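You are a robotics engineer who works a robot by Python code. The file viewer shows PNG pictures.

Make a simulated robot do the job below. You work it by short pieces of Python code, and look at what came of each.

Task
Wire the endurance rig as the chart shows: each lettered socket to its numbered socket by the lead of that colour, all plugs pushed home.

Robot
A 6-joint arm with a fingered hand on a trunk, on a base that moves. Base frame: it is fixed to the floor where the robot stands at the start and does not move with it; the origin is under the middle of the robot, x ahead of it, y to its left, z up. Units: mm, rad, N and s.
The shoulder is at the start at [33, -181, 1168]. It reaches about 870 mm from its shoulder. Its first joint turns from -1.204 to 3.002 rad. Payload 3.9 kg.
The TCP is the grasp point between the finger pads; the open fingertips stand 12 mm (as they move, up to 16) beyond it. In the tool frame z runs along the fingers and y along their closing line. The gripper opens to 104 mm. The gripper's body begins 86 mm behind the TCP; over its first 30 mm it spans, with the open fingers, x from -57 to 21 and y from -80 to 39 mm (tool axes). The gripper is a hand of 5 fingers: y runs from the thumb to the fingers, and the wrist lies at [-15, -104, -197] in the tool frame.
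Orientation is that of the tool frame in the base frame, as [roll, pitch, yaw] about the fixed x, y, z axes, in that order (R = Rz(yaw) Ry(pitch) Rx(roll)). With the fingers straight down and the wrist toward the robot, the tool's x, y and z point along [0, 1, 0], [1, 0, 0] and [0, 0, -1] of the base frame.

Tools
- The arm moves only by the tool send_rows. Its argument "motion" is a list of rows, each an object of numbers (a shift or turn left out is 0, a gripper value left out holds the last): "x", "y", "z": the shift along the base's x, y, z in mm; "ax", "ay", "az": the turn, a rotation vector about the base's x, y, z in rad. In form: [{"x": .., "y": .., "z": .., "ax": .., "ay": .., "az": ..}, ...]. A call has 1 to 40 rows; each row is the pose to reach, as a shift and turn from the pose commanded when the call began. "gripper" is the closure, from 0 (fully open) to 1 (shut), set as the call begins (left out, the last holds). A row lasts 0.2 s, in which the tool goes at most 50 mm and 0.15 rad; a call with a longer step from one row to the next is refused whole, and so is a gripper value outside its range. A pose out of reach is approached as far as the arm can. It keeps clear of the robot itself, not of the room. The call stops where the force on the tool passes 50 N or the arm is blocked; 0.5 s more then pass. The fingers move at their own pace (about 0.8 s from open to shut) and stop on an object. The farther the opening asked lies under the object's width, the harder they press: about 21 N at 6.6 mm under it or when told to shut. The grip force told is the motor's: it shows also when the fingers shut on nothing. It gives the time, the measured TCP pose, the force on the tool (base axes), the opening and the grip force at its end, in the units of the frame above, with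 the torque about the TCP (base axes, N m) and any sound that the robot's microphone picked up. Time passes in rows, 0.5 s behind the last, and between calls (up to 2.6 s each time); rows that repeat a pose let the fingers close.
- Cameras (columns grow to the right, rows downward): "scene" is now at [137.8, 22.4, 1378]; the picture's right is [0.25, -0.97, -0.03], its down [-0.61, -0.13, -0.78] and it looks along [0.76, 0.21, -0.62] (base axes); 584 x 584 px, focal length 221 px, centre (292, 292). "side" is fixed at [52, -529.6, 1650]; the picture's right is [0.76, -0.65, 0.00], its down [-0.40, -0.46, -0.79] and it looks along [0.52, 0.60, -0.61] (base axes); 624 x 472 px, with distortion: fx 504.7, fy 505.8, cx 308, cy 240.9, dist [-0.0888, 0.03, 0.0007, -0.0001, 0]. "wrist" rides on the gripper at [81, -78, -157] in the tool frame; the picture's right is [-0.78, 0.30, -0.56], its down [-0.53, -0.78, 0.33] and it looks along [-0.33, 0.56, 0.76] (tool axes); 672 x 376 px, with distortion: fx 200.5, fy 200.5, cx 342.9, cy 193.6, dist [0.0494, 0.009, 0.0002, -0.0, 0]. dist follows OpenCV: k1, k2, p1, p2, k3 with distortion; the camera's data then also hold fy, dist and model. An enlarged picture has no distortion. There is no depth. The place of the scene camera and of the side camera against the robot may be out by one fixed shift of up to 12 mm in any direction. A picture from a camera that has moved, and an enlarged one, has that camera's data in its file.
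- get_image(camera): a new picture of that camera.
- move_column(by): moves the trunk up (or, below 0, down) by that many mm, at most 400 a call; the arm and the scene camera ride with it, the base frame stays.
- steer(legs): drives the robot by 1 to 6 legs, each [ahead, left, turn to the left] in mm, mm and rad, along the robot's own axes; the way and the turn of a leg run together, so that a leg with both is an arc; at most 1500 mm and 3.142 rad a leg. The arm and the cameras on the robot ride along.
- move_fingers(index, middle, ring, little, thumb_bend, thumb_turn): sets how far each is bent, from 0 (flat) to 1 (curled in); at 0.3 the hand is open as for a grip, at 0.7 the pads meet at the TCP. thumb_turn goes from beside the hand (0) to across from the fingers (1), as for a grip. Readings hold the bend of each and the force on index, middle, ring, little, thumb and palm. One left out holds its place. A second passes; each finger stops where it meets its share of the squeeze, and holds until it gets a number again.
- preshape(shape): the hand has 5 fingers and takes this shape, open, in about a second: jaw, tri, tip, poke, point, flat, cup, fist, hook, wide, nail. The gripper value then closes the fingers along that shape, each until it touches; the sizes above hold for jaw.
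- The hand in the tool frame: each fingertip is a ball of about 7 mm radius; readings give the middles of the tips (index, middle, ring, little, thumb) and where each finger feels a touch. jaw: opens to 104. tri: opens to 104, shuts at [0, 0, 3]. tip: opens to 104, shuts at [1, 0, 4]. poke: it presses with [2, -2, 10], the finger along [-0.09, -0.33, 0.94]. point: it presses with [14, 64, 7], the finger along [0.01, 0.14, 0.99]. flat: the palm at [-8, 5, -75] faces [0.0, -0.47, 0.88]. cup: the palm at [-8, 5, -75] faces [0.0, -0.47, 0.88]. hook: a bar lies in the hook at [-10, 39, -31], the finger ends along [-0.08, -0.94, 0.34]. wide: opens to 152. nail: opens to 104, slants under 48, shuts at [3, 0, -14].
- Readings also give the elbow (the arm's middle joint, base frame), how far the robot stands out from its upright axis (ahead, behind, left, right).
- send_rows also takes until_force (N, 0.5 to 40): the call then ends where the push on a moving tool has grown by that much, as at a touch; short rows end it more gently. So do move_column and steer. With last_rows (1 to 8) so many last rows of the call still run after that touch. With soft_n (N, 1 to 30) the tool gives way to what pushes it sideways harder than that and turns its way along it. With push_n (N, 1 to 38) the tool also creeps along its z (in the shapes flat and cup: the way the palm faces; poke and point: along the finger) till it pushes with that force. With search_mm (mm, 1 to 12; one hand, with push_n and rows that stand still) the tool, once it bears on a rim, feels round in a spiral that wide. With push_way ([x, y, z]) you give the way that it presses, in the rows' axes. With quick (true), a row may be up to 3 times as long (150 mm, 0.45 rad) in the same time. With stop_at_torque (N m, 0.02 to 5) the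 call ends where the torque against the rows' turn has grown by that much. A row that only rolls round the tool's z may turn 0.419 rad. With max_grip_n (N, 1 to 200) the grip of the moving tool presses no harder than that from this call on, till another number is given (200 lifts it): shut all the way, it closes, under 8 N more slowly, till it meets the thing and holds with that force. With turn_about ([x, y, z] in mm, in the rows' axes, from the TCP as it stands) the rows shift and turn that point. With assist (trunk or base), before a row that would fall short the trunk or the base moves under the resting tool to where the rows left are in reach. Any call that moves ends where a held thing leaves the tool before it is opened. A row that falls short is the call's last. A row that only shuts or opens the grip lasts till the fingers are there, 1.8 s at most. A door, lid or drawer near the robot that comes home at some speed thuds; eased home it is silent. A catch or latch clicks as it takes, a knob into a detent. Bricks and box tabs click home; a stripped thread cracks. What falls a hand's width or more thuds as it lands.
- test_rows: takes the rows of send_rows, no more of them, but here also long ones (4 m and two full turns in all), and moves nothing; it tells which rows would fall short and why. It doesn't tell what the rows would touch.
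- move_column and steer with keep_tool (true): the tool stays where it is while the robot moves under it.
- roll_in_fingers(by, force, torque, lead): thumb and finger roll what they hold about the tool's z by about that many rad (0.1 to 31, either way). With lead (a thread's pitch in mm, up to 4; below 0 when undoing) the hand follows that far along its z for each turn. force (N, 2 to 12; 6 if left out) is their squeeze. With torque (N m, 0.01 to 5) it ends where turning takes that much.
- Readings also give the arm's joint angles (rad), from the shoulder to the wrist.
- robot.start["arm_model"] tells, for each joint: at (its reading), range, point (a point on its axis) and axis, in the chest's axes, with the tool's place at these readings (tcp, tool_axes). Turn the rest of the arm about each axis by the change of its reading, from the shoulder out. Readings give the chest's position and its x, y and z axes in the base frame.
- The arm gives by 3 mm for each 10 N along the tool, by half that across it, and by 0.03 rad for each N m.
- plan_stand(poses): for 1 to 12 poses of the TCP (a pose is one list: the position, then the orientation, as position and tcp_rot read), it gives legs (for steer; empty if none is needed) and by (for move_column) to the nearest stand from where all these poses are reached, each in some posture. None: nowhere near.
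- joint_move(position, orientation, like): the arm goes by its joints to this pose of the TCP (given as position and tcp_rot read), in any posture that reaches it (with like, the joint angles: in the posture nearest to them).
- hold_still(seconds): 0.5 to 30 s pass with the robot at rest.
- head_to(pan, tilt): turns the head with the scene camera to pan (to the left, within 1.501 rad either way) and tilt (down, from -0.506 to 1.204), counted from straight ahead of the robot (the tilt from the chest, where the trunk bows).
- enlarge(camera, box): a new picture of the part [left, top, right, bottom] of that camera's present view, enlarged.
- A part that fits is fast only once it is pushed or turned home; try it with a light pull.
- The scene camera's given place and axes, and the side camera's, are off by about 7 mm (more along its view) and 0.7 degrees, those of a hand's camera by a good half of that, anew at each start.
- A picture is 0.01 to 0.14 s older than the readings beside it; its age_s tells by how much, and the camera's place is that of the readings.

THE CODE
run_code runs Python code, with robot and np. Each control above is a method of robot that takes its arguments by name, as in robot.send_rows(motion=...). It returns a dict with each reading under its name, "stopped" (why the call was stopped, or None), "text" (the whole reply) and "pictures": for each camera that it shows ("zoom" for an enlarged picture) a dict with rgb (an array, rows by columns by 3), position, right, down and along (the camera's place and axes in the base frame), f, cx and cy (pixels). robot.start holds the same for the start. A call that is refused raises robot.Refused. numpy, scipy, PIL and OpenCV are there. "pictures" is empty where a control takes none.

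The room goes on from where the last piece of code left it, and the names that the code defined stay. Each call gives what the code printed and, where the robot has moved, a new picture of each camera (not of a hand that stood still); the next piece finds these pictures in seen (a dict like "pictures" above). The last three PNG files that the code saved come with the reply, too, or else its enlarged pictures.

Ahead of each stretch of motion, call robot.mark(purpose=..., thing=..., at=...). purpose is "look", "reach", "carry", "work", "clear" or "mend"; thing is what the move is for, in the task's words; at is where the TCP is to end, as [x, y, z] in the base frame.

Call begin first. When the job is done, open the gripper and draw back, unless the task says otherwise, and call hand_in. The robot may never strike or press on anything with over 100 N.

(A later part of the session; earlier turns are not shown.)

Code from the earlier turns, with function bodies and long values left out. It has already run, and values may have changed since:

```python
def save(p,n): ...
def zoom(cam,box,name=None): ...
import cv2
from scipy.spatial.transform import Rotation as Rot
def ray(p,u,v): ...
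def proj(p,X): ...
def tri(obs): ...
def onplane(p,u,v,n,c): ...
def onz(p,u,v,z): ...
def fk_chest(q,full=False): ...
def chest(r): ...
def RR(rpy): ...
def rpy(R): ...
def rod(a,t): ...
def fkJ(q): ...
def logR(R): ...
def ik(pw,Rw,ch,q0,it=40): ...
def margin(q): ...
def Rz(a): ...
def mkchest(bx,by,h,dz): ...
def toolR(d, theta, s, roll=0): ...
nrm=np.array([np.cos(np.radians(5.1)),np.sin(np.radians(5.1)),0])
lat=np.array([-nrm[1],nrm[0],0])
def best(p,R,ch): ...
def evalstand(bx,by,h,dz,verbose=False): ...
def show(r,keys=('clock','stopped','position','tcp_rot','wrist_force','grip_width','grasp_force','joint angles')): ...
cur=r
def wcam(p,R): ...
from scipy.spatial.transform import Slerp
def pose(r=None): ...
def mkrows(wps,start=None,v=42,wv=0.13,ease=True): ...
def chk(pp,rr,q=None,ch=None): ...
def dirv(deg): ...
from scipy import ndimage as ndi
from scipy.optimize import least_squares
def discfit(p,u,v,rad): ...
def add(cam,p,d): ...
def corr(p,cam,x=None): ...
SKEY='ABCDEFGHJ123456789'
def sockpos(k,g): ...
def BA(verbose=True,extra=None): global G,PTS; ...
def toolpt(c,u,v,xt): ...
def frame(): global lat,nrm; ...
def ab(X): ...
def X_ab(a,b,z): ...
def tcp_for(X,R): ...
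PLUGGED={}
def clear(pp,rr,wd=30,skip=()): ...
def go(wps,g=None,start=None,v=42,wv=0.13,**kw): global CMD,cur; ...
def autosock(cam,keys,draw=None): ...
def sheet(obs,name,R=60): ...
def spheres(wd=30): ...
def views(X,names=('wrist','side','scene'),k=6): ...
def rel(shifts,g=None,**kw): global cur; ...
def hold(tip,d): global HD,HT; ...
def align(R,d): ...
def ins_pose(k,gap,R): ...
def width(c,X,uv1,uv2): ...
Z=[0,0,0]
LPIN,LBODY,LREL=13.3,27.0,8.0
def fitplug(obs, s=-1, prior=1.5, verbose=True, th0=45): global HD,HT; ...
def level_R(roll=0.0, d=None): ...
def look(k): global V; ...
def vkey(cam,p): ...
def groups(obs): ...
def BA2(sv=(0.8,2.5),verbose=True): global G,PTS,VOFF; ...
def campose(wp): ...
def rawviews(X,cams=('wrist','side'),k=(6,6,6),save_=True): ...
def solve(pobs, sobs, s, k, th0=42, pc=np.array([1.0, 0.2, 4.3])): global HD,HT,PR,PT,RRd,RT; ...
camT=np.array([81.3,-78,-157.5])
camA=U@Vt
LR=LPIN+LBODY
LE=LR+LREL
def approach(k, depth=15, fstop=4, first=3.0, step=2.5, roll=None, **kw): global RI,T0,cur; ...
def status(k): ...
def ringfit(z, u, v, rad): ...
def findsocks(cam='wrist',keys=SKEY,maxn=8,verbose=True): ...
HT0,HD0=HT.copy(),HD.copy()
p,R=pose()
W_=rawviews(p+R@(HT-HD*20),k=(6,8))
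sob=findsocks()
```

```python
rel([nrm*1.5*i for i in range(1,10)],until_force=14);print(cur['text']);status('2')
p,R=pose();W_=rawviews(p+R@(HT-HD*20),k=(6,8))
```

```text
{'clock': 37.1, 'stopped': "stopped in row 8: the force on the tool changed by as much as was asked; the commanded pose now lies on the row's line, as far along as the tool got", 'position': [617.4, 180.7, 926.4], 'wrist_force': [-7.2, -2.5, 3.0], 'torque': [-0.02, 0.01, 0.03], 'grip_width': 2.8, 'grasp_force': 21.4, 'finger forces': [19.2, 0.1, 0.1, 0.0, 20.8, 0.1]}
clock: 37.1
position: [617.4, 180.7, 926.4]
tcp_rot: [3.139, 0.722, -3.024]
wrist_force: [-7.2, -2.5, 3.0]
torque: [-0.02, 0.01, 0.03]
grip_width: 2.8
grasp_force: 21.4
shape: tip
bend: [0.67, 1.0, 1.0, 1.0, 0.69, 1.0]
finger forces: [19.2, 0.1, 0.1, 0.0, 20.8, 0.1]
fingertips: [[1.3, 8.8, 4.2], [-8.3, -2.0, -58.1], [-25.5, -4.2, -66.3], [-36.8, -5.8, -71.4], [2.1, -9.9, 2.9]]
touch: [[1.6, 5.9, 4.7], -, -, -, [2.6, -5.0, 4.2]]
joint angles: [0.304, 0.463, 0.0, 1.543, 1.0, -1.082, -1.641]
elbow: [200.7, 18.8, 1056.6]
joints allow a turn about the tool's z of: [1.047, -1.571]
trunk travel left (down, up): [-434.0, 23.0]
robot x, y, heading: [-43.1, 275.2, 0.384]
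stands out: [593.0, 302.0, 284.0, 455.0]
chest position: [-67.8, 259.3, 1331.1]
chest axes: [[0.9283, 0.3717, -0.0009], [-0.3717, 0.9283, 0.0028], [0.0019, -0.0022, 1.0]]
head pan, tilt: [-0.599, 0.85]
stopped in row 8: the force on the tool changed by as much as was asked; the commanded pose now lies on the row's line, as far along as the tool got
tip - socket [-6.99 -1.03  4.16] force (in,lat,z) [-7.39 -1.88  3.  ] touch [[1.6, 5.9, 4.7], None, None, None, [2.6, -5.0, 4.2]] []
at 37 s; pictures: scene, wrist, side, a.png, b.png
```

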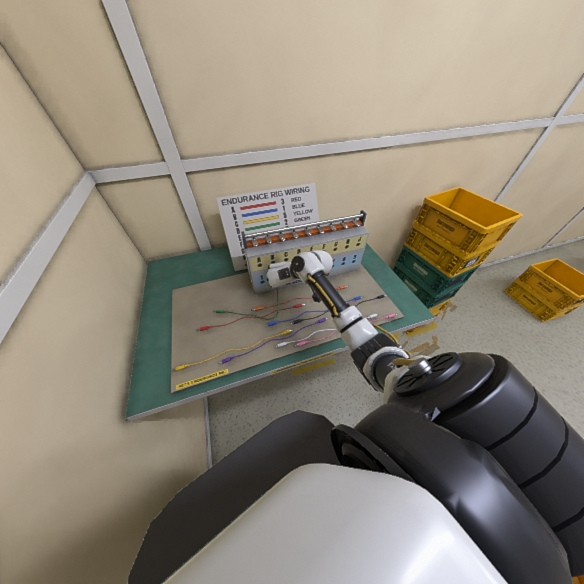

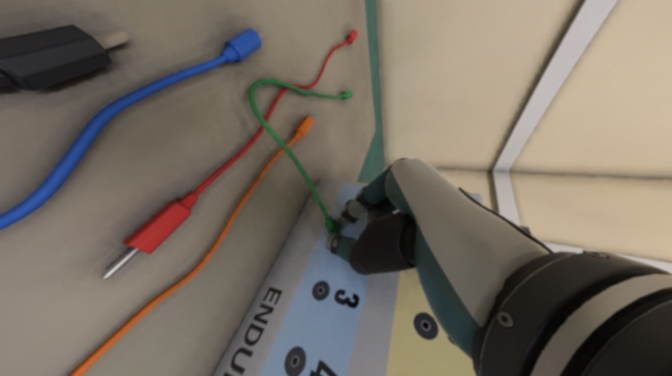

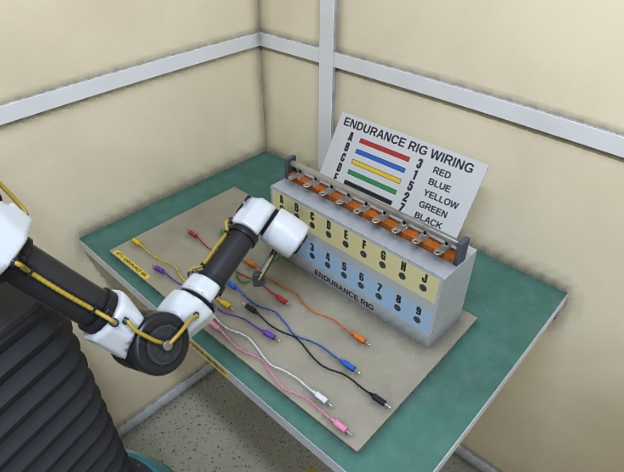

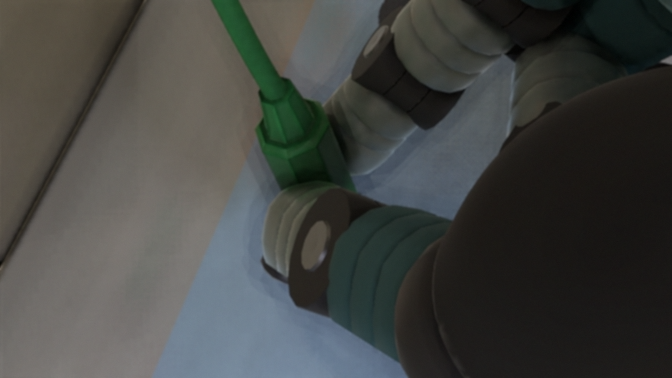

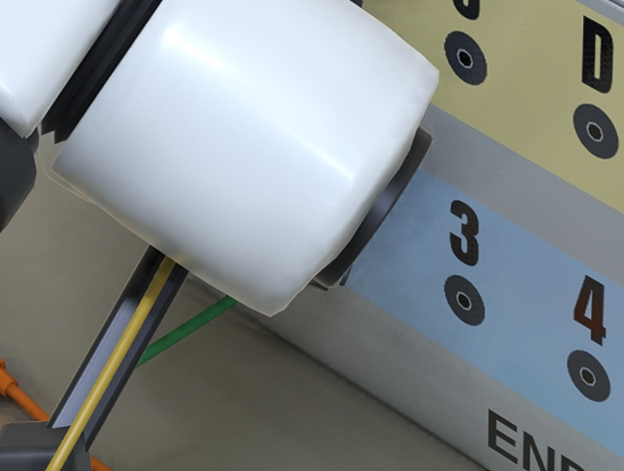

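```python
sob=findsocks()
e=solve([('wrist',W_['wrist'],LE,276,93),('wrist',W_['wrist'],LR,292,127)],sob,-1,'2',41)
def truecam(pic):
    d=dict(pic);d['position']=PT+RT@camT;d['right'],d['down'],d['along']=camA@RT.T;return corr(d,'wrist')
c=truecam(W_['wrist'])
for a_ in (27,30,33,35,38,41,44): print(a_,proj(c,sockpos('2',G)-nrm*a_))
print(ab(PT),ab(PT+RT@np.array([2,0,4.4])),ab(sockpos('2',G)))
```

```text
C [-0.42  2.19]; 4 [-1.15  2.26]; 3 [-1.01  1.92]; 
HT [-17.94  -1.08  18.34] theta 34.5 skew -2.1 pinch from tip 23.6 dpose [-0.13  1.94  0.22 -0.63 -0.19  0.36  0.    0.  ]
res [-0.5  0.7  0.7 -0.7] [-0.  -0.2  0.1 -0.1  0.1 -0.1] [-0.4  0.3 -0.5]
tip - socket (a,b,z) [-6.74  0.56  5.12] yaw 0.2 pitch 6.9
27 [[301.2  149.35]]
30 [[296.56 138.99]]
33 [[291.8  128.37]]
35 [[288.56 121.15]]
38 [[283.61 110.1 ]]
41 [[278.53  98.77]]
44 [[273.32  87.15]]
[ 18.87 -47.38 926.54] [ 17.45 -47.32 921.91] [ -0.   -48.   919.56]
at 37 s; pictures: 197_zoom.png, 198_zoom.png, 199_zoom.png
```

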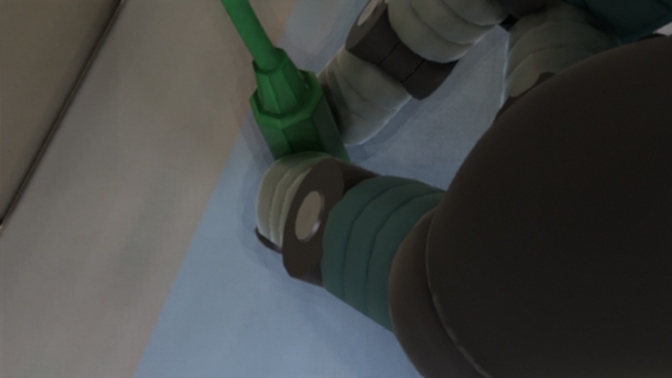

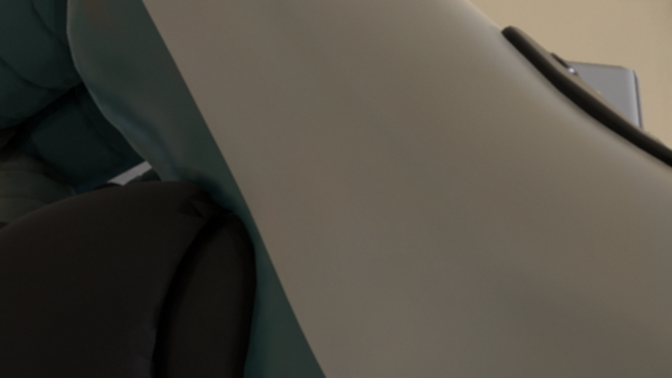

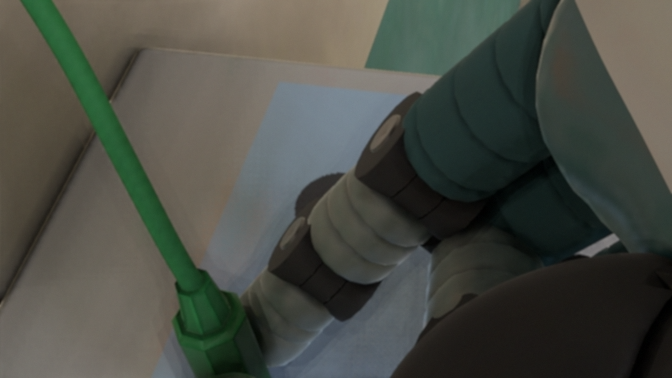

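```python
rel([Z]*8,push_n=20,push_way=nrm.tolist(),soft_n=1.5);print(cur['text']);status('2')
p,R=pose();W_=rawviews(p+R@(HT-HD*20),k=(6,8))
```

```text
{'clock': 39.2, 'stopped': None, 'position': [625.5, 180.9, 929.6], 'wrist_force': [-13.6, -3.1, 5.5], 'torque': [0.0, 0.12, 0.06], 'grip_width': 2.2, 'grasp_force': 20.9, 'finger forces': [20.8, 0.0, 0.1, 0.1, 20.1, 0.1]}
clock: 39.2
position: [625.5, 180.9, 929.6]
tcp_rot: [3.139, 0.729, -3.023]
wrist_force: [-13.6, -3.1, 5.5]
mean force: [-12.74, -2.03, 2.7]
torque: [0.0, 0.12, 0.06]
grip_width: 2.2
grasp_force: 20.9
shape: tip
bend: [0.7, 1.0, 1.0, 1.0, 0.69, 1.0]
finger forces: [20.8, 0.0, 0.1, 0.1, 20.1, 0.1]
fingertips: [[0.6, 7.3, 4.0], [-8.3, -2.0, -58.1], [-25.5, -4.2, -66.3], [-36.8, -5.8, -71.4], [4.3, -8.7, 2.9]]
touch: [[1.8, 5.0, 6.1], -, -, -, [6.0, -5.2, 4.3]]
joint angles: [0.342, 0.456, 0.0, 1.499, 0.998, -1.087, -1.66]
elbow: [205.8, 26.0, 1062.6]
joints allow a turn about the tool's z of: [1.222, -1.571]
trunk travel left (down, up): [-434.0, 23.0]
robot x, y, heading: [-43.3, 275.2, 0.384]
stands out: [602.0, 302.0, 284.0, 458.0]
chest position: [-69.9, 259.6, 1331.3]
chest axes: [[0.9284, 0.3715, 0.0004], [-0.3715, 0.9284, 0.0022], [0.0004, -0.0022, 1.0]]
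head pan, tilt: [-0.599, 0.85]
heard: snap
tip - socket [-15.54   0.69   9.65] force (in,lat,z) [-13.81  -1.94   5.5 ] touch [[1.8, 5.0, 6.1], None, None, None, [6.0, -5.2, 4.3]] ['heard: snap']
at 39 s; pictures: scene, wrist, side, a.png, b.png
```

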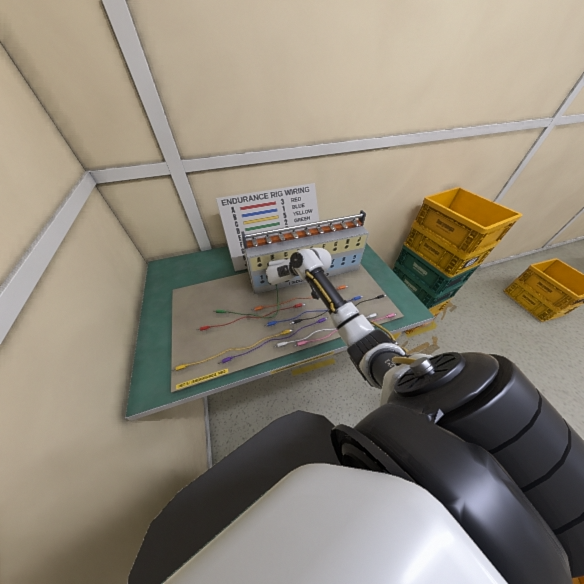

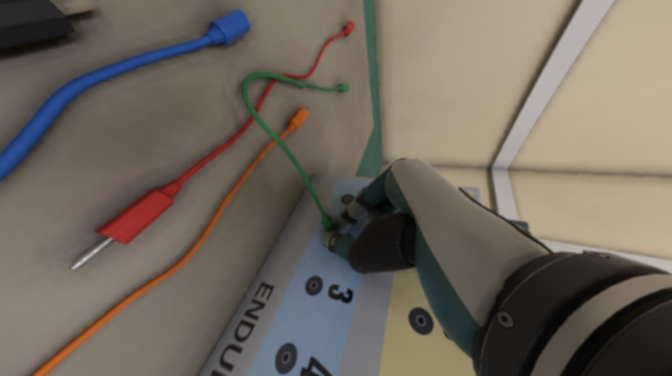

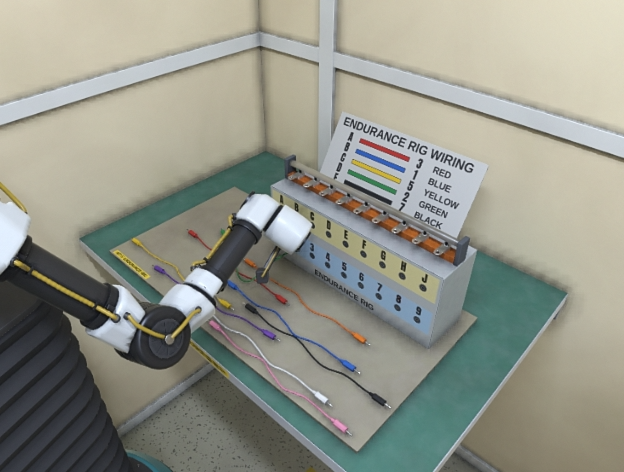

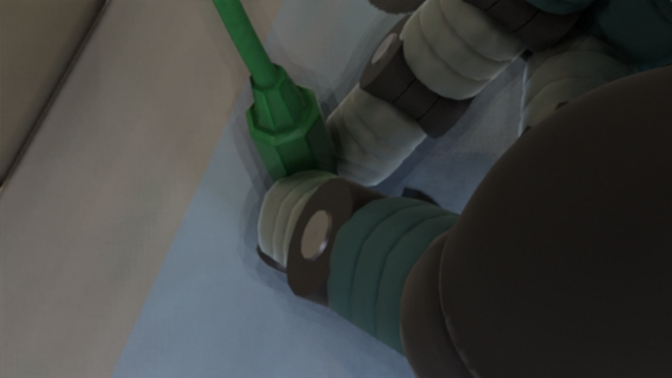

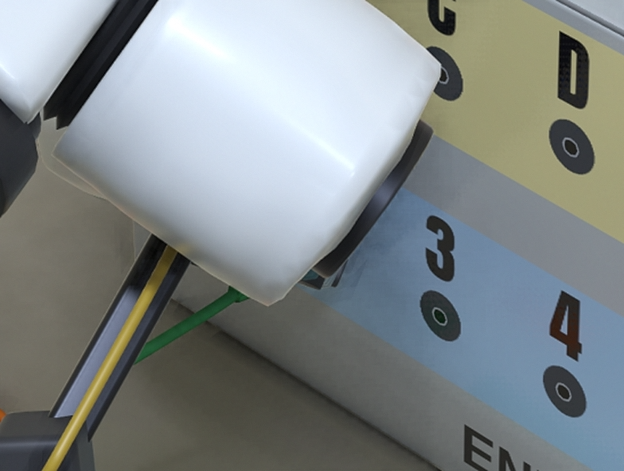

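```python
def locate(sob):
    global PT,RT,PR,RRd
    wp=robot.get_image(camera='wrist')['pictures']['wrist'];p,R=campose(wp)
    def un(x): return p+x[:3],Rot.from_rotvec(x[3:]/1000).as_matrix()@R
    def res(x):
        pt,Rt=un(x);out=[]
        for cam,pic,kk,u,v in sob:
            if cam!='wrist': continue
            d=dict(pic);d['position']=pt+Rt@camT;d['right'],d['down'],d['along']=camA@Rt.T;c=corr(d,'wrist');X=sockpos(kk,G)
            out+=list((proj(c,X)[0]-[u,v])*((X-c['position'])@c['along'])/c['f']/0.3)
        return np.r_[out,x[:3]/1.2,x[3:]/3.5]
    r=least_squares(res,np.zeros(6));PT,RT=un(r.x);PR,RRd=p,R;return r.x
def depth_from(pic,k,u,v,L):
    c=truecam(pic);A=np.arange(15,70,0.1);uv=proj(c,sockpos(k,G)-np.outer(A,nrm));d=np.linalg.norm(uv-[u,v],axis=1);i=d.argmin()
    return round(L-A[i],1),round(d[i],1)
locate(findsocks());print(depth_from(W_['wrist'],'2',266,78,LE),depth_from(W_['wrist'],'2',282,115,LR))
robot.mark(purpose='work',thing='light pull on the green plug in socket 2',at=(pose()[0]-nrm*7).tolist())
dn=np.array([0,0,-1.])
rel([-nrm*2.5+dn*1.5,-nrm*5+dn*3,-nrm*7+dn*4,-nrm*7+dn*4]);print(cur.get('mean force'));status('2')
p,R=pose();W_=rawviews(p+R@(HT-HD*20),k=(6,8))
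```

```text
C [0.2 1.8]; 4 [-0.67  1.81]; 3 [-0.44  1.45]; 1 [-0.13  0.88]; 
(np.float64(13.0), np.float64(4.8)) (np.float64(14.7), np.float64(3.7))
{'clock': 40.1, 'stopped': None, 'position': [625.0, 181.8, 928.0], 'wrist_force': [-2.5, -1.7, 8.4], 'torque': [0.04, 0.01, 0.04], 'grip_width': 2.1, 'grasp_force': 20.8, 'finger forces': [21.2, 0.1, 0.0, 0.1, 19.2, 0.0]}
None
tip - socket [-13.98   1.33   6.87] force (in,lat,z) [-2.63 -1.48  8.4 ] touch [[3.2, 4.4, 6.0], None, None, None, [5.3, -4.7, 5.2]] []
at 40 s; pictures: scene, wrist, side, a.png, b.png
```

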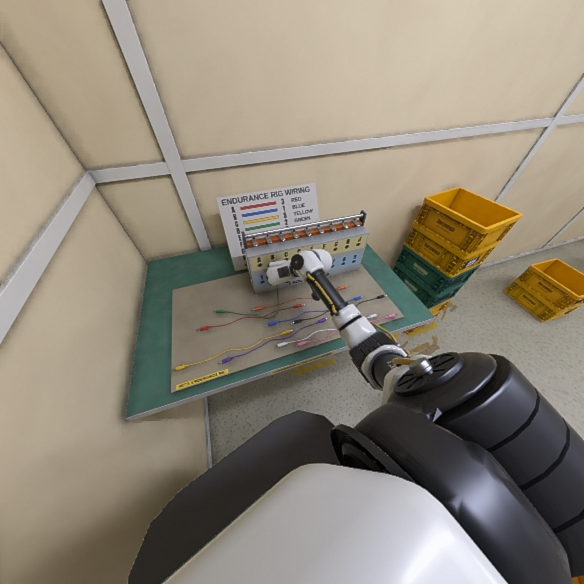

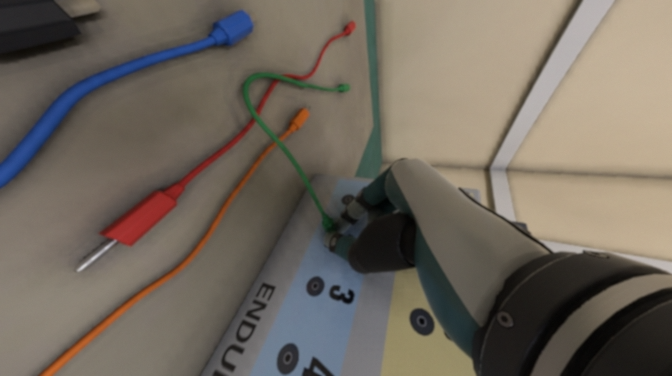

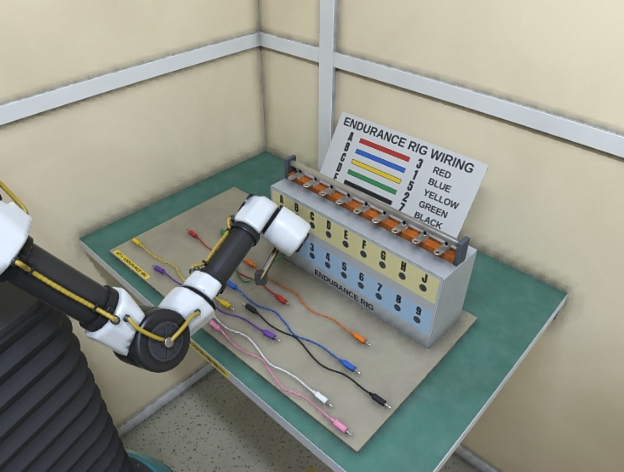

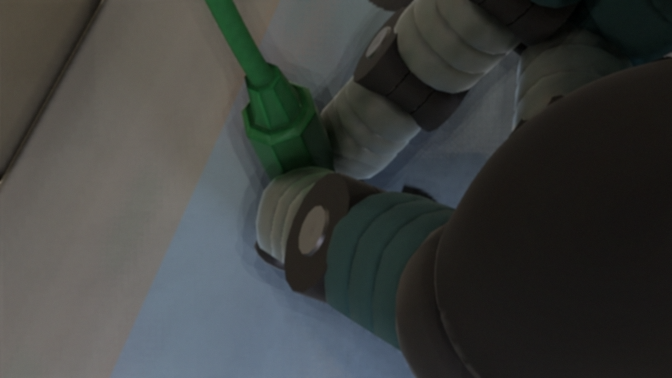

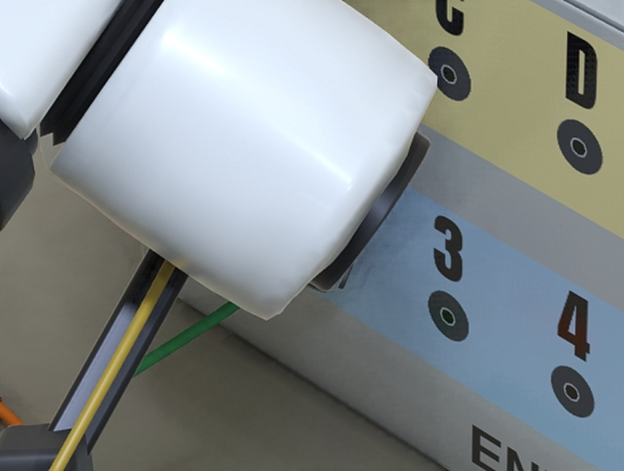

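```python
up=np.array([0,0,1.])
rel([-nrm*2.5+up*2,-nrm*4.5+up*3]);status('2')
```

```text
{'clock': 40.7, 'stopped': None, 'position': [624.0, 181.9, 928.6], 'wrist_force': [4.4, -0.4, 5.6], 'torque': [-0.02, -0.04, -0.02], 'grip_width': 2.1, 'grasp_force': 20.5, 'finger forces': [18.2, 0.0, 0.1, 0.0, 15.9, 0.1]}
tip - socket [-14.08   0.98   6.59] force (in,lat,z) [ 4.35 -0.77  5.6 ] touch [[3.2, 3.4, 5.5], None, None, None, [4.8, -5.4, 5.0]] []
at 41 s; pictures: scene, wrist, side
```

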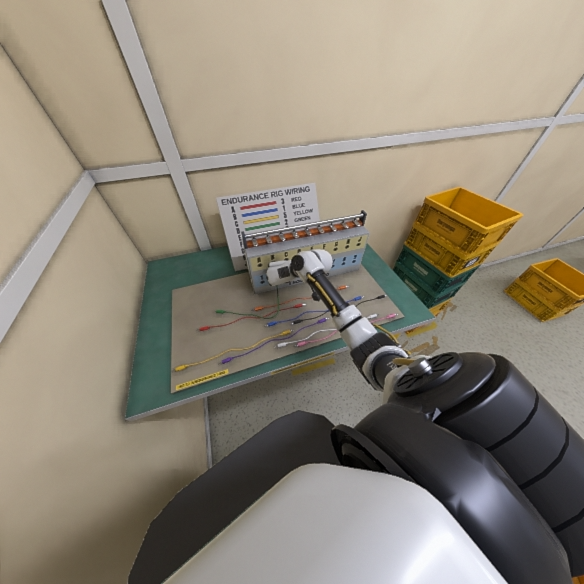

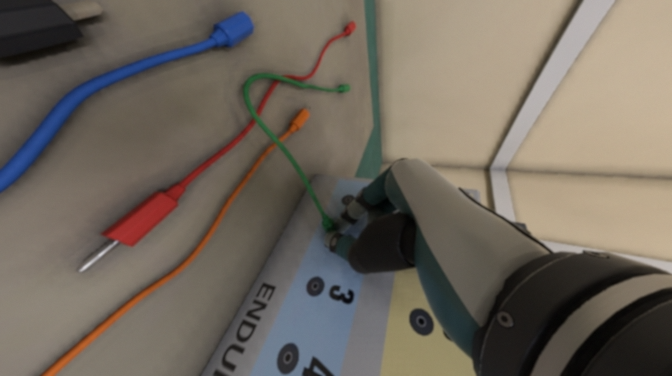

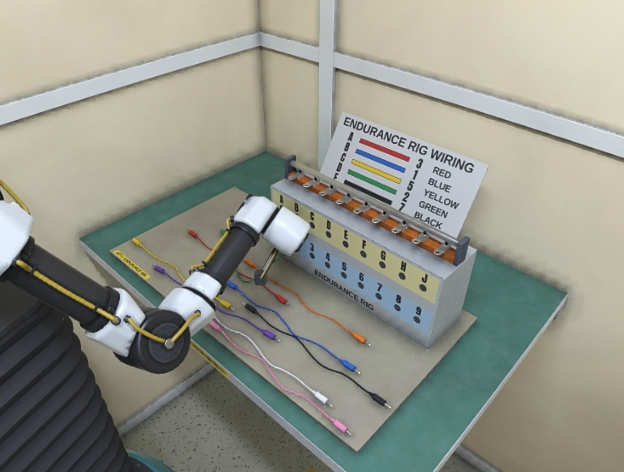

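```python
PLUGGED['2']='green'
p,R=pose()
robot.mark(purpose='clear',thing='green plug in socket 2',at=(p-nrm*75+up*65-lat*50).tolist())
rel([nrm*2.5,nrm*2.5+up*1,-nrm*3+up*9,-nrm*20+up*28,-nrm*48+up*50-lat*15,-nrm*70+up*62-lat*40,-nrm*75+up*65-lat*50],g=0.76)
cur=robot.preshape(shape='nail');print(cur['fingertips'],cur['bend'],cur['grip_width'])
x1=zoom('scene',[190,240,390,370],'a.png');x2=zoom('side',[300,290,404,370],'b.png')
```

```text
{'clock': 42.7, 'stopped': None, 'position': [549.3, 126.2, 990.3], 'wrist_force': [-0.6, -0.4, -0.7], 'torque': [-0.01, 0.05, -0.01], 'grip_width': 25.8, 'grasp_force': 0.1, 'finger forces': [0.1, 0.0, 0.0, 0.1, 0.0, 0.1]}
[[0.4, 57.8, 1.7], [-9.3, -3.5, -46.7], [-25.3, -7.1, -55.1], [-35.7, -8.2, -61.8], [0.1, -58.2, 2.1]] [0.32, 0.93, 0.95, 0.96, 0.33, 1.0] 92.2
at 44 s; pictures: scene, wrist, side, a.png, b.png
```

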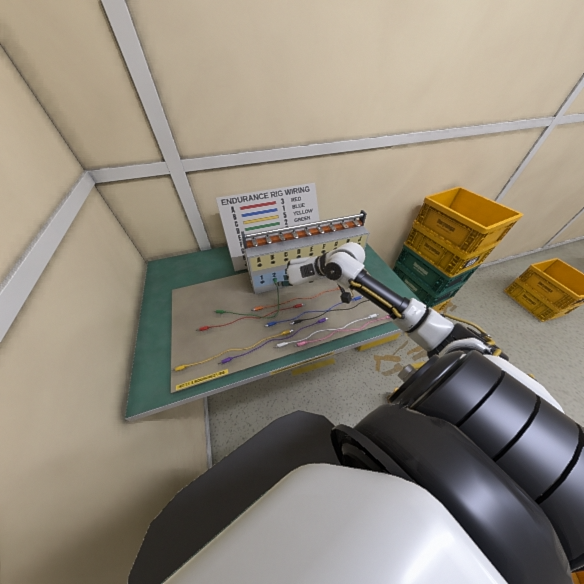

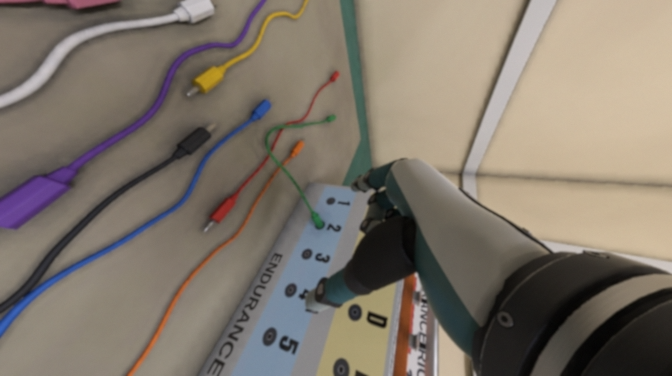

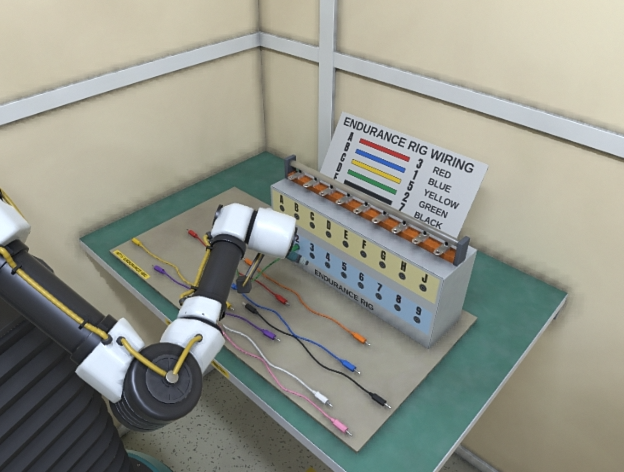

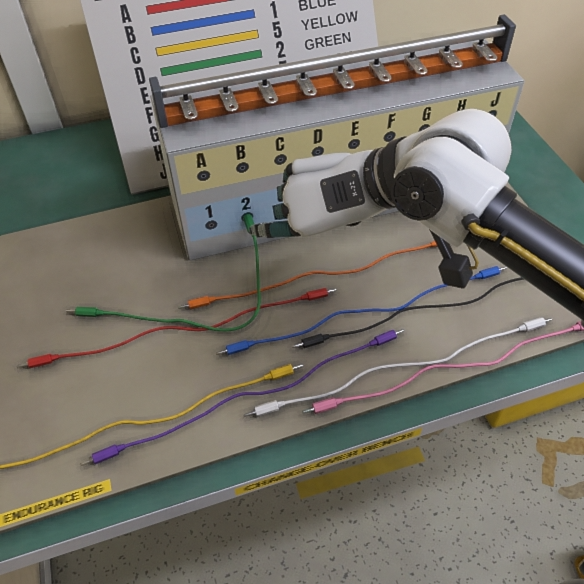

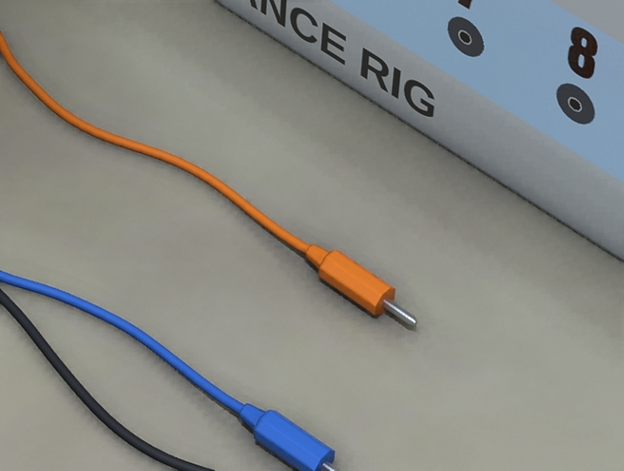

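```python
ZAX=866.3
rt=X_ab(110.7,-136.6,ZAX);rd=dirv(-84.6)
print(PTS['redR'],rt)
PIN=np.array([2.5,0,-13.])
R1=toolR(rd,np.radians(46),-1);gX=rt-rd*(LPIN+17);gX[2]=867.5
p,R=pose();Rm=Slerp([0,1],Rot.from_matrix([R,R1]))([0.85]).as_matrix()
wps=[(tcp_for(gX+[-5,-8,75],R1),Rm[0]),(tcp_for(gX+[0,0,28],R1),R1)]
rows,pp,rr=mkrows(wps);print(chk(pp,rr),clear(pp,rr,25))
robot.mark(purpose='reach',thing='right plug of the red lead',at=tcp_for(gX,R1).tolist())
go(wps,g=0.77);print(cur['fingertips'],cur['bend'])
V=views(gX+[0,0,14])
p,R=pose();FT=p+np.array(cur['fingertips'])@R.T
for c in V: print(c,proj(V[c],FT[[0,4]]).round().tolist(),proj(V[c],[gX,rt]))
```

```text
[534.34  87.17 865.06] [533.59  85.99 866.3 ]
{'n': 14, 'margin': 0.39, 'err': 0.1, 'dq': 0.21, 'q': [0.2, -0.01, 0.0, 1.38, -0.93, -1.15, 0.21]} {'rig': (70.4, 'ipip', 13), 'rail': (105.4, 'lpip', 0), 'mat': (18.0, 'itip', 13)}
{'clock': 47.8, 'stopped': None, 'position': [532.0, 104.9, 889.5], 'tcp_rot': [-3.133, 0.801, 1.678], 'wrist_force': [-0.7, 0.3, -0.3], 'grip_width': 24.1, 'grasp_force': 0.1, 'joint angles': [0.19, -0.014, 0.0, 1.405, -0.916, -1.157, 0.19]}
  err [ 0.22 -0.22  1.23] [0.07 0.35 0.39]
[[2.2, 18.3, -14.7], [-9.3, -3.5, -46.7], [-25.3, -7.1, -55.1], [-36.7, -8.3, -61.5], [2.4, -20.7, -14.6]] [0.71, 0.93, 0.95, 0.96, 0.5, 1.0]
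wrist [[442.0, 132.0], [382.0, 310.0]] [[274.5  179.53]
 [300.26 243.82]]
side [[346.0, 182.0], [269.0, 235.0]] [[314.75 268.46]
 [372.47 310.9 ]]
scene [[287.0, 256.0], [309.0, 303.0]] [[297.52 308.38]
 [343.13 297.52]]
at 48 s; pictures: scene, wrist, side, a.png, b.png, c.png
```

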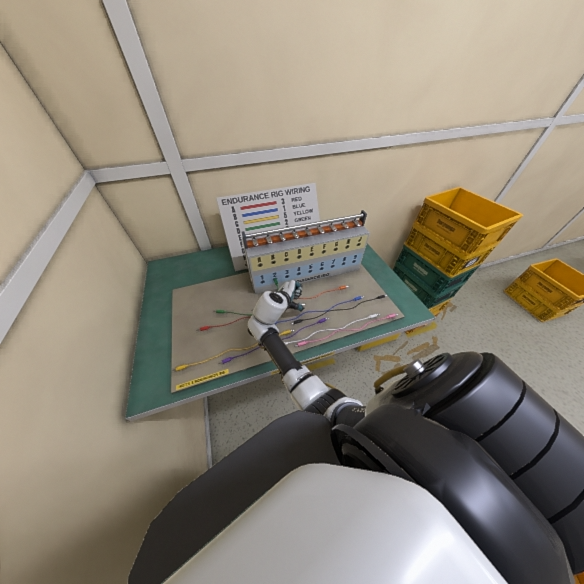

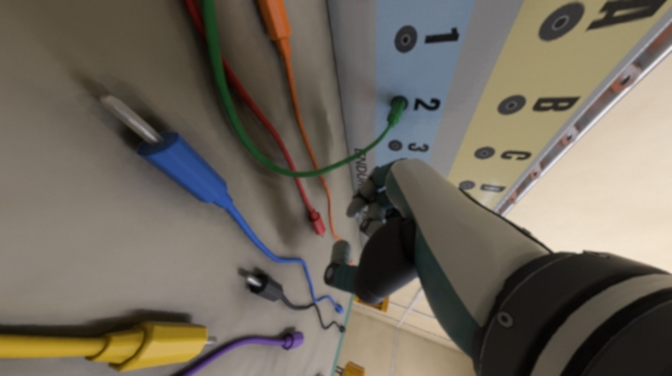

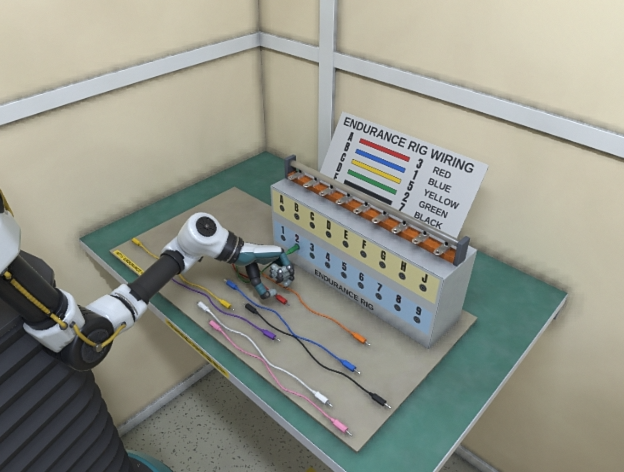

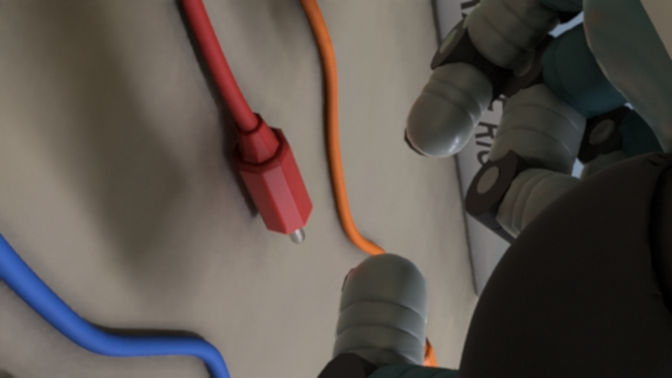

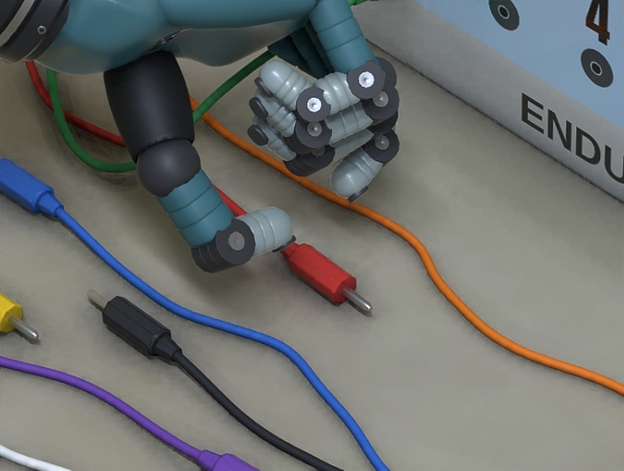

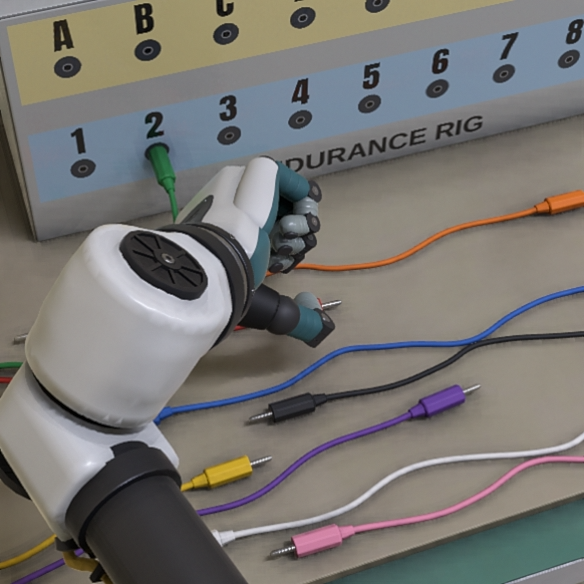

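```python
p,R=pose()
for n,a,b in [('thumb IP disc',(236,242),(324,326)),('lPIP',(367,79),(315,192))]:
    X,e=tri([(V['side'],*a),(V['scene'],*b)]);print(n,R.T@(X-p),e,ab(X))
for n,a,b in [('thumb end',(276,226),(385,290)),('index end',(347,181),(440,125)),('thumb nail',(291,241),(349,276)),('index nail',(353,197),(409,142))]:
    X,e=tri([(V['side'],*a),(V['wrist'],*b)]);print(n,R.T@(X-p),e,ab(X))
print('blue cord',[ab(onz(V['side'],u,v,862.3)) for u,v in ((120,263),(190,314),(240,328),(285,345))])
print('orange cord',[ab(onz(V['side'],u,v,862.3)) for u,v in ((280,167),(350,203),(410,240))])
print('red',[ab(onz(V['side'],u,v,ZAX)) for u,v in ((371,313),(284,247))],[ab(onz(V['scene'],u,v,ZAX)) for u,v in ((342,303),)],ab(p+R@PIN))
```

```text
thumb IP disc [ -3.36 -40.26 -18.38] [3.4, 3.4] [ 151.03 -107.43  904.95]
lPIP [-49.81  14.68 -44.39] [1.7, 1.7] [  95.57 -120.16  956.07]
thumb end [  3.02 -16.77 -15.36] [0.8, 0.8] [ 127.63 -104.77  898.12]
index end [  3.27  19.37 -14.69] [0.1, 0.1] [  91.49 -104.48  897.26]
thumb nail [  6.24 -13.83  -7.11] [1.6, 1.6] [ 124.67 -108.4   890.05]
index nail [ 4.27 17.42 -7.75] [1.2, 1.2] [  93.4  -108.8   891.72]
blue cord [array([156.  , -48.04, 862.3 ]), array([155.54, -86.93, 862.3 ]), array([ 147.62, -105.38,  862.3 ]), array([ 142.06, -123.46,  862.3 ])]
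orange cord [array([ 78.27, -51.6 , 862.3 ]), array([ 73.56, -85.82, 862.3 ]), array([  71.97, -116.77,  862.3 ])]
red [array([ 111.81, -137.02,  866.3 ]), array([110.3 , -88.79, 866.3 ])] [array([ 114.6 , -134.42,  866.3 ])] [ 110.83 -106.55  896.75]
at 48 s; pictures: none, as the robot has not moved
```

```python
PIN=np.array([2.5,0,-14.5])
gX=X_ab(111.3,-106.0,867.3)
p,R=pose();tgt=tcp_for(gX+[0,0,3],R1)
d=tgt-p
rel([d*0.35,d*0.75,d])
rel([Z]*4,push_n=3,push_way=[0,0,-1]);print(cur['fingertips'],cur.get('touch'))
p,R=pose();print('pinch',ab(p+R@PIN))
V=views(gX,('wrist','side'))
```

```text
{'clock': 48.8, 'stopped': None, 'position': [531.8, 103.5, 860.8], 'wrist_force': [-0.2, 0.3, 0.2], 'torque': [0.0, 0.02, -0.01], 'grip_width': 24.1, 'grasp_force': 0.1, 'finger forces': [0.0, 0.0, 0.1, 0.1, 0.0, 0.0]}
{'clock': 49.7, 'stopped': None, 'position': [531.9, 104.7, 858.3], 'wrist_force': [-1.5, 0.3, 6.0], 'torque': [0.06, -0.01, 0.01], 'grip_width': 24.3, 'grasp_force': 0.1, 'finger forces': [3.4, 0.1, 0.0, 0.0, 2.2, 0.1]}
[[2.2, 18.3, -14.7], [-9.3, -3.5, -46.7], [-25.3, -7.1, -55.1], [-36.7, -8.3, -61.5], [2.4, -20.7, -14.6]] [[5.7, 15.2, -7.0], None, None, None, [7.2, -15.3, -7.8]]
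pinch [ 111.   -105.65  866.57]
at 50 s; pictures: scene, wrist, side, a.png, b.png
```

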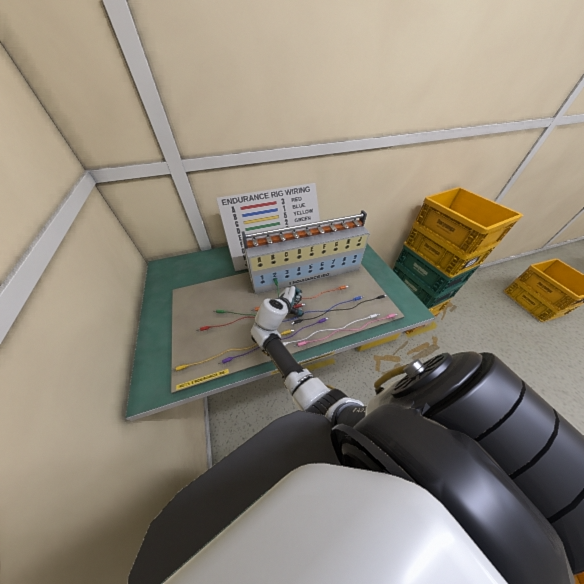

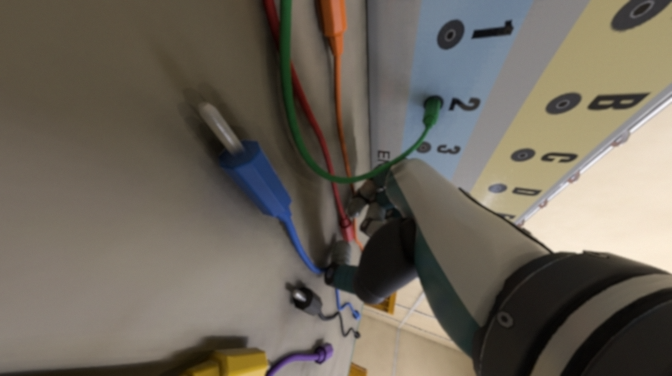

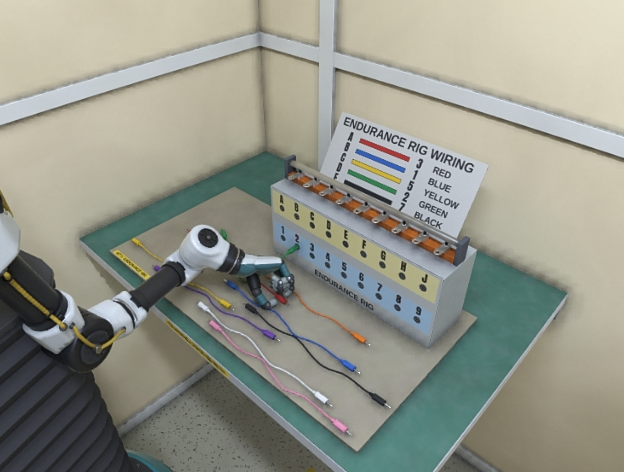

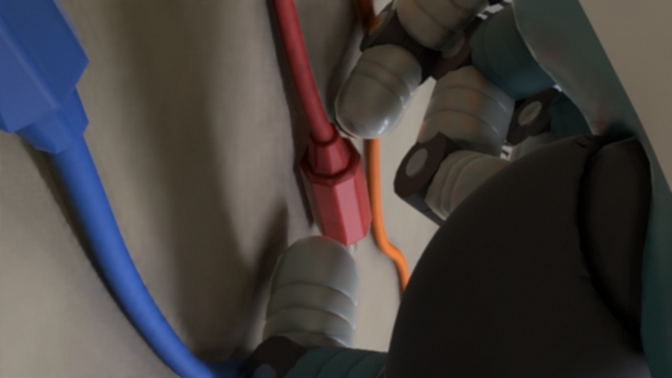

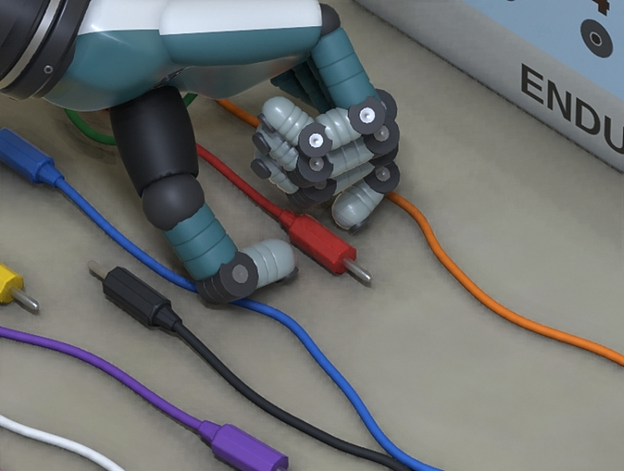

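```python
rel([Z]*5,g=1.0,push_n=3,push_way=[0,0,-1],max_grip_n=8);print(cur['fingertips'],cur.get('touch'),cur['bend'])
p,R=pose();print('pinch',ab(p+R@PIN))
robot.mark(purpose='carry',thing='red lead plug to socket 3',at=(sockpos('3',G)-nrm*8-up*8).tolist())
rel([[0,0,6],[0,0,14],[0,0,20]]);print(cur['fingertips'],cur.get('touch'),cur['bend'])
p,R=pose();W_=rawviews(p+R@PIN,('wrist','side','scene'),k=(6,8,8))
```

```text
{'clock': 51.2, 'stopped': None, 'position': [533.8, 104.0, 859.6], 'wrist_force': [1.6, -0.2, 4.0], 'torque': [0.06, -0.02, -0.03], 'grip_width': 10.8, 'grasp_force': 6.4, 'finger forces': [3.4, 0.0, 0.0, 0.0, 0.0, 0.1]}
[[4.0, 8.0, -12.8], [-9.3, -3.5, -46.7], [-25.3, -7.1, -55.1], [-36.7, -8.3, -61.5], [1.7, -19.4, -14.4]] [[7.0, 3.4, -6.7], None, None, None, None] [0.75, 0.93, 0.95, 0.96, 0.5, 1.0]
pinch [ 109.18 -106.5   867.87]
{'clock': 52.4, 'stopped': None, 'position': [532.0, 104.3, 877.4], 'wrist_force': [0.2, 1.5, 0.4], 'torque': [-0.02, -0.02, 0.0], 'grip_width': 8.5, 'grasp_force': 4.1, 'finger forces': [2.8, 0.0, 0.0, 0.0, 3.0, 0.1]}
[[3.3, 6.8, -14.6], [-8.9, -3.6, -55.3], [-24.5, -6.1, -61.4], [-35.6, -6.7, -67.9], [2.9, -15.0, -15.8]] [[2.7, 1.9, -11.0], None, None, None, [1.3, -9.9, -12.0]] [0.75, 0.98, 1.0, 1.0, 0.5, 1.0]
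at 53 s; pictures: scene, wrist, side, a.png, b.png, c.png
```

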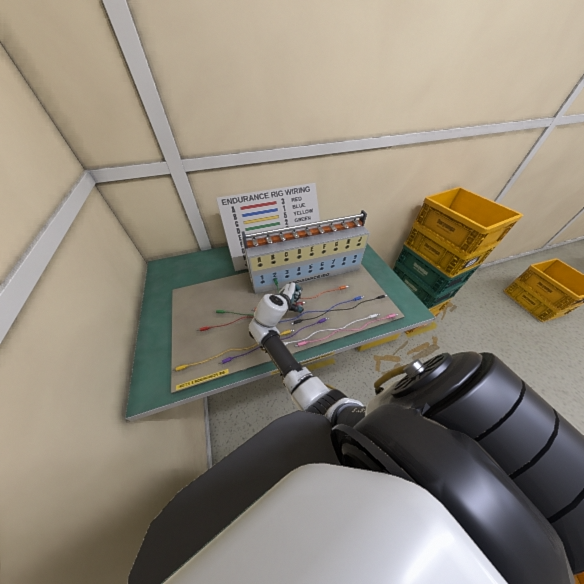

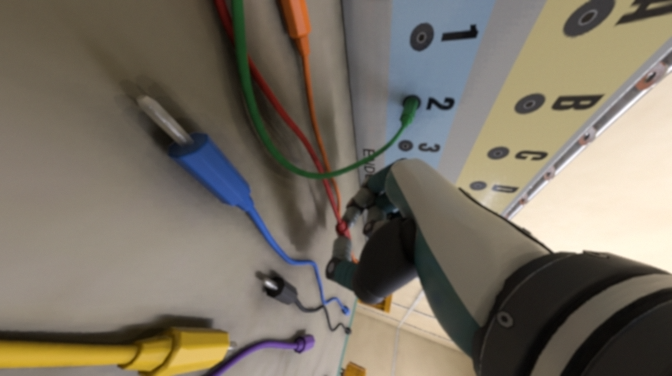

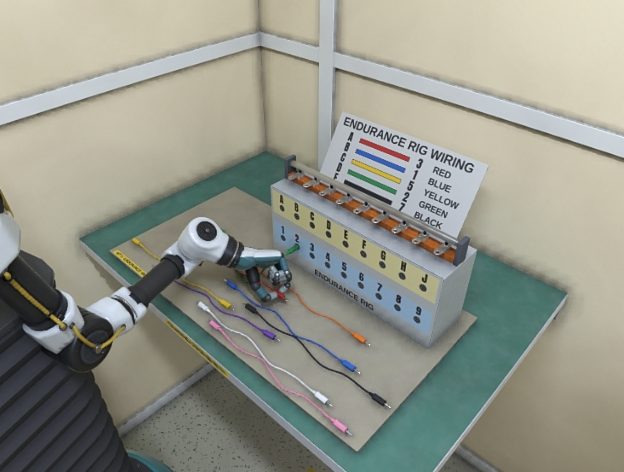

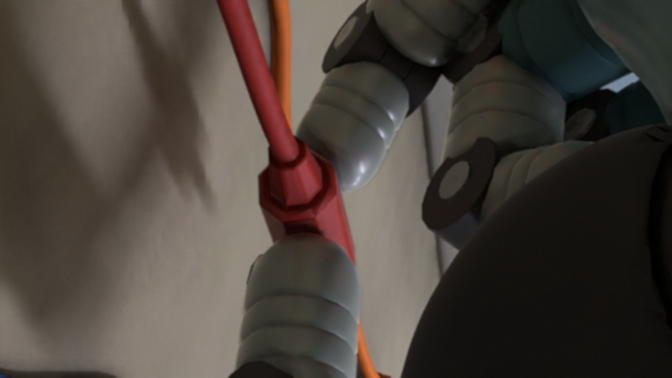

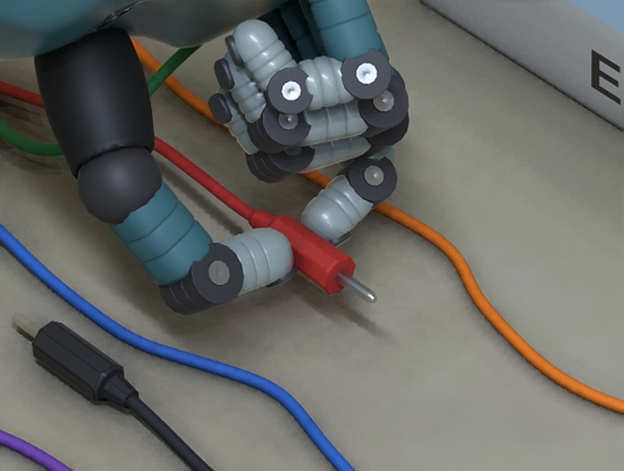

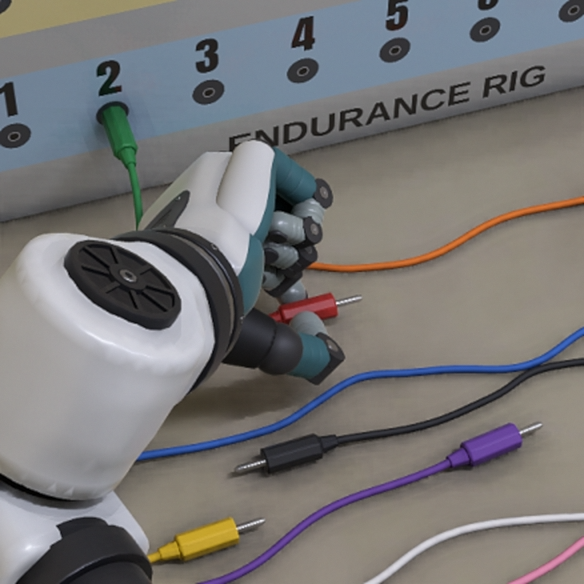

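```python
def pcen():
    T=cur.get('touch');F=np.array(cur['fingertips'])[[0,4]].mean(0)
    if T and T[0] and T[4]: return (F+(np.array(T[0])+np.array(T[4]))/2)/2
    return F
sob=findsocks();print(pcen())
e=solve([('wrist',W_['wrist'],LE,286,152),('wrist',W_['wrist'],LR,300,190),('side',W_['side'],0,376,300),('side',W_['side'],LPIN,341,276),('side',W_['side'],LE,253,216),('scene',W_['scene'],0,362,299),('scene',W_['scene'],LPIN,336,303)],sob,-1,'3',46,pc=pcen())
def spheres(wd=30):
    h=wd/2+7
    return {'itip':(2.5,h,-14.5,7),'idip':(4,h+17,-26,8),'ipip':(6,h*0.4+28,-50,9),'imcp':(8,22,-75,13),
       'ttip':(2.5,-h,-14.5,7),'tip':(2.5,-h-20,-21,9),'tmcp':(0,-h*0.3-40,-58,15),
       'mpip':(-11,20,-30,9),'rpip':(-29,17,-37,9),'lpip':(-45,13,-49,8),'ldip':(-43,-11,-56,8),'lmcp':(-46,15,-88,13),
       'palm':(-17,-20,-105,42),'flange':(-15,-65,-145,45),'wrist':(-15,-104,-197,62),'cam':(87,-84,-166,30)}
R2=level_R();print(clear([ins_pose('3',-13.3,R2)],[R2],12))
R3=Rz(np.radians(-12))@R2;p3=ins_pose('3',14,R3);p,R=pose()
Rm=Slerp([0,1],Rot.from_matrix([R,R3]))([0.55]).as_matrix()
wps=[((p+p3)/2+up*14-nrm*4,Rm[0]),(p3,R3)]
rows,pp,rr=mkrows(wps,v=25,wv=0.12);print(chk(pp,rr),clear(pp,rr,12))
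```

```text
1 [-1.1   1.29]; A [-1.45  1.35]; B [-1.35  1.09]; 3 [-0.98  0.82]; C [-1.31  0.97]; D [-1.25  0.81]; 
[  2.55  -4.05 -13.35]
HT [-16.97  -5.48   9.47] theta 45.5 skew -0.8 pinch from tip 30.0 dpose [ 0.44  0.85  0.82 -0.27 -0.09  0.24 -0.63 -2.28]
res [ 1.2  1.4 -0.7 -1.6 -0.7  0.  -0.   0.3  0.4 -0.   0.6 -2.  -0.7  1.6] [ 0.3 -0.2 -0.1 -0.2 -0.1 -0.1 -0.1  0.4  0.  -0.1  0.   0.1] [-1.1  0.8 -1.1]
tip - socket (a,b,z) [115.12 -38.91 -36.04] yaw -89.8 pitch 0.4
{'rig': (1.1, 'lpip', 0), 'rail': (28.7, 'lpip', 0), 'mat': (54.9, 'itip', 0), 'plug2': (0.9, 'idip', 0)}
{'n': 13, 'margin': 0.4, 'err': 0.0, 'dq': 0.19, 'q': [0.15, 0.47, 0.0, 1.64, 0.8, -0.85, -1.42]} {'rig': (24.1, 'lpip', 12), 'rail': (49.5, 'lpip', 12), 'mat': (22.0, 'itip', 0), 'plug2': (-0.2, 'idip', 12)}
at 53 s; pictures: 271_zoom.png, 272_zoom.png, 273_zoom.png
```

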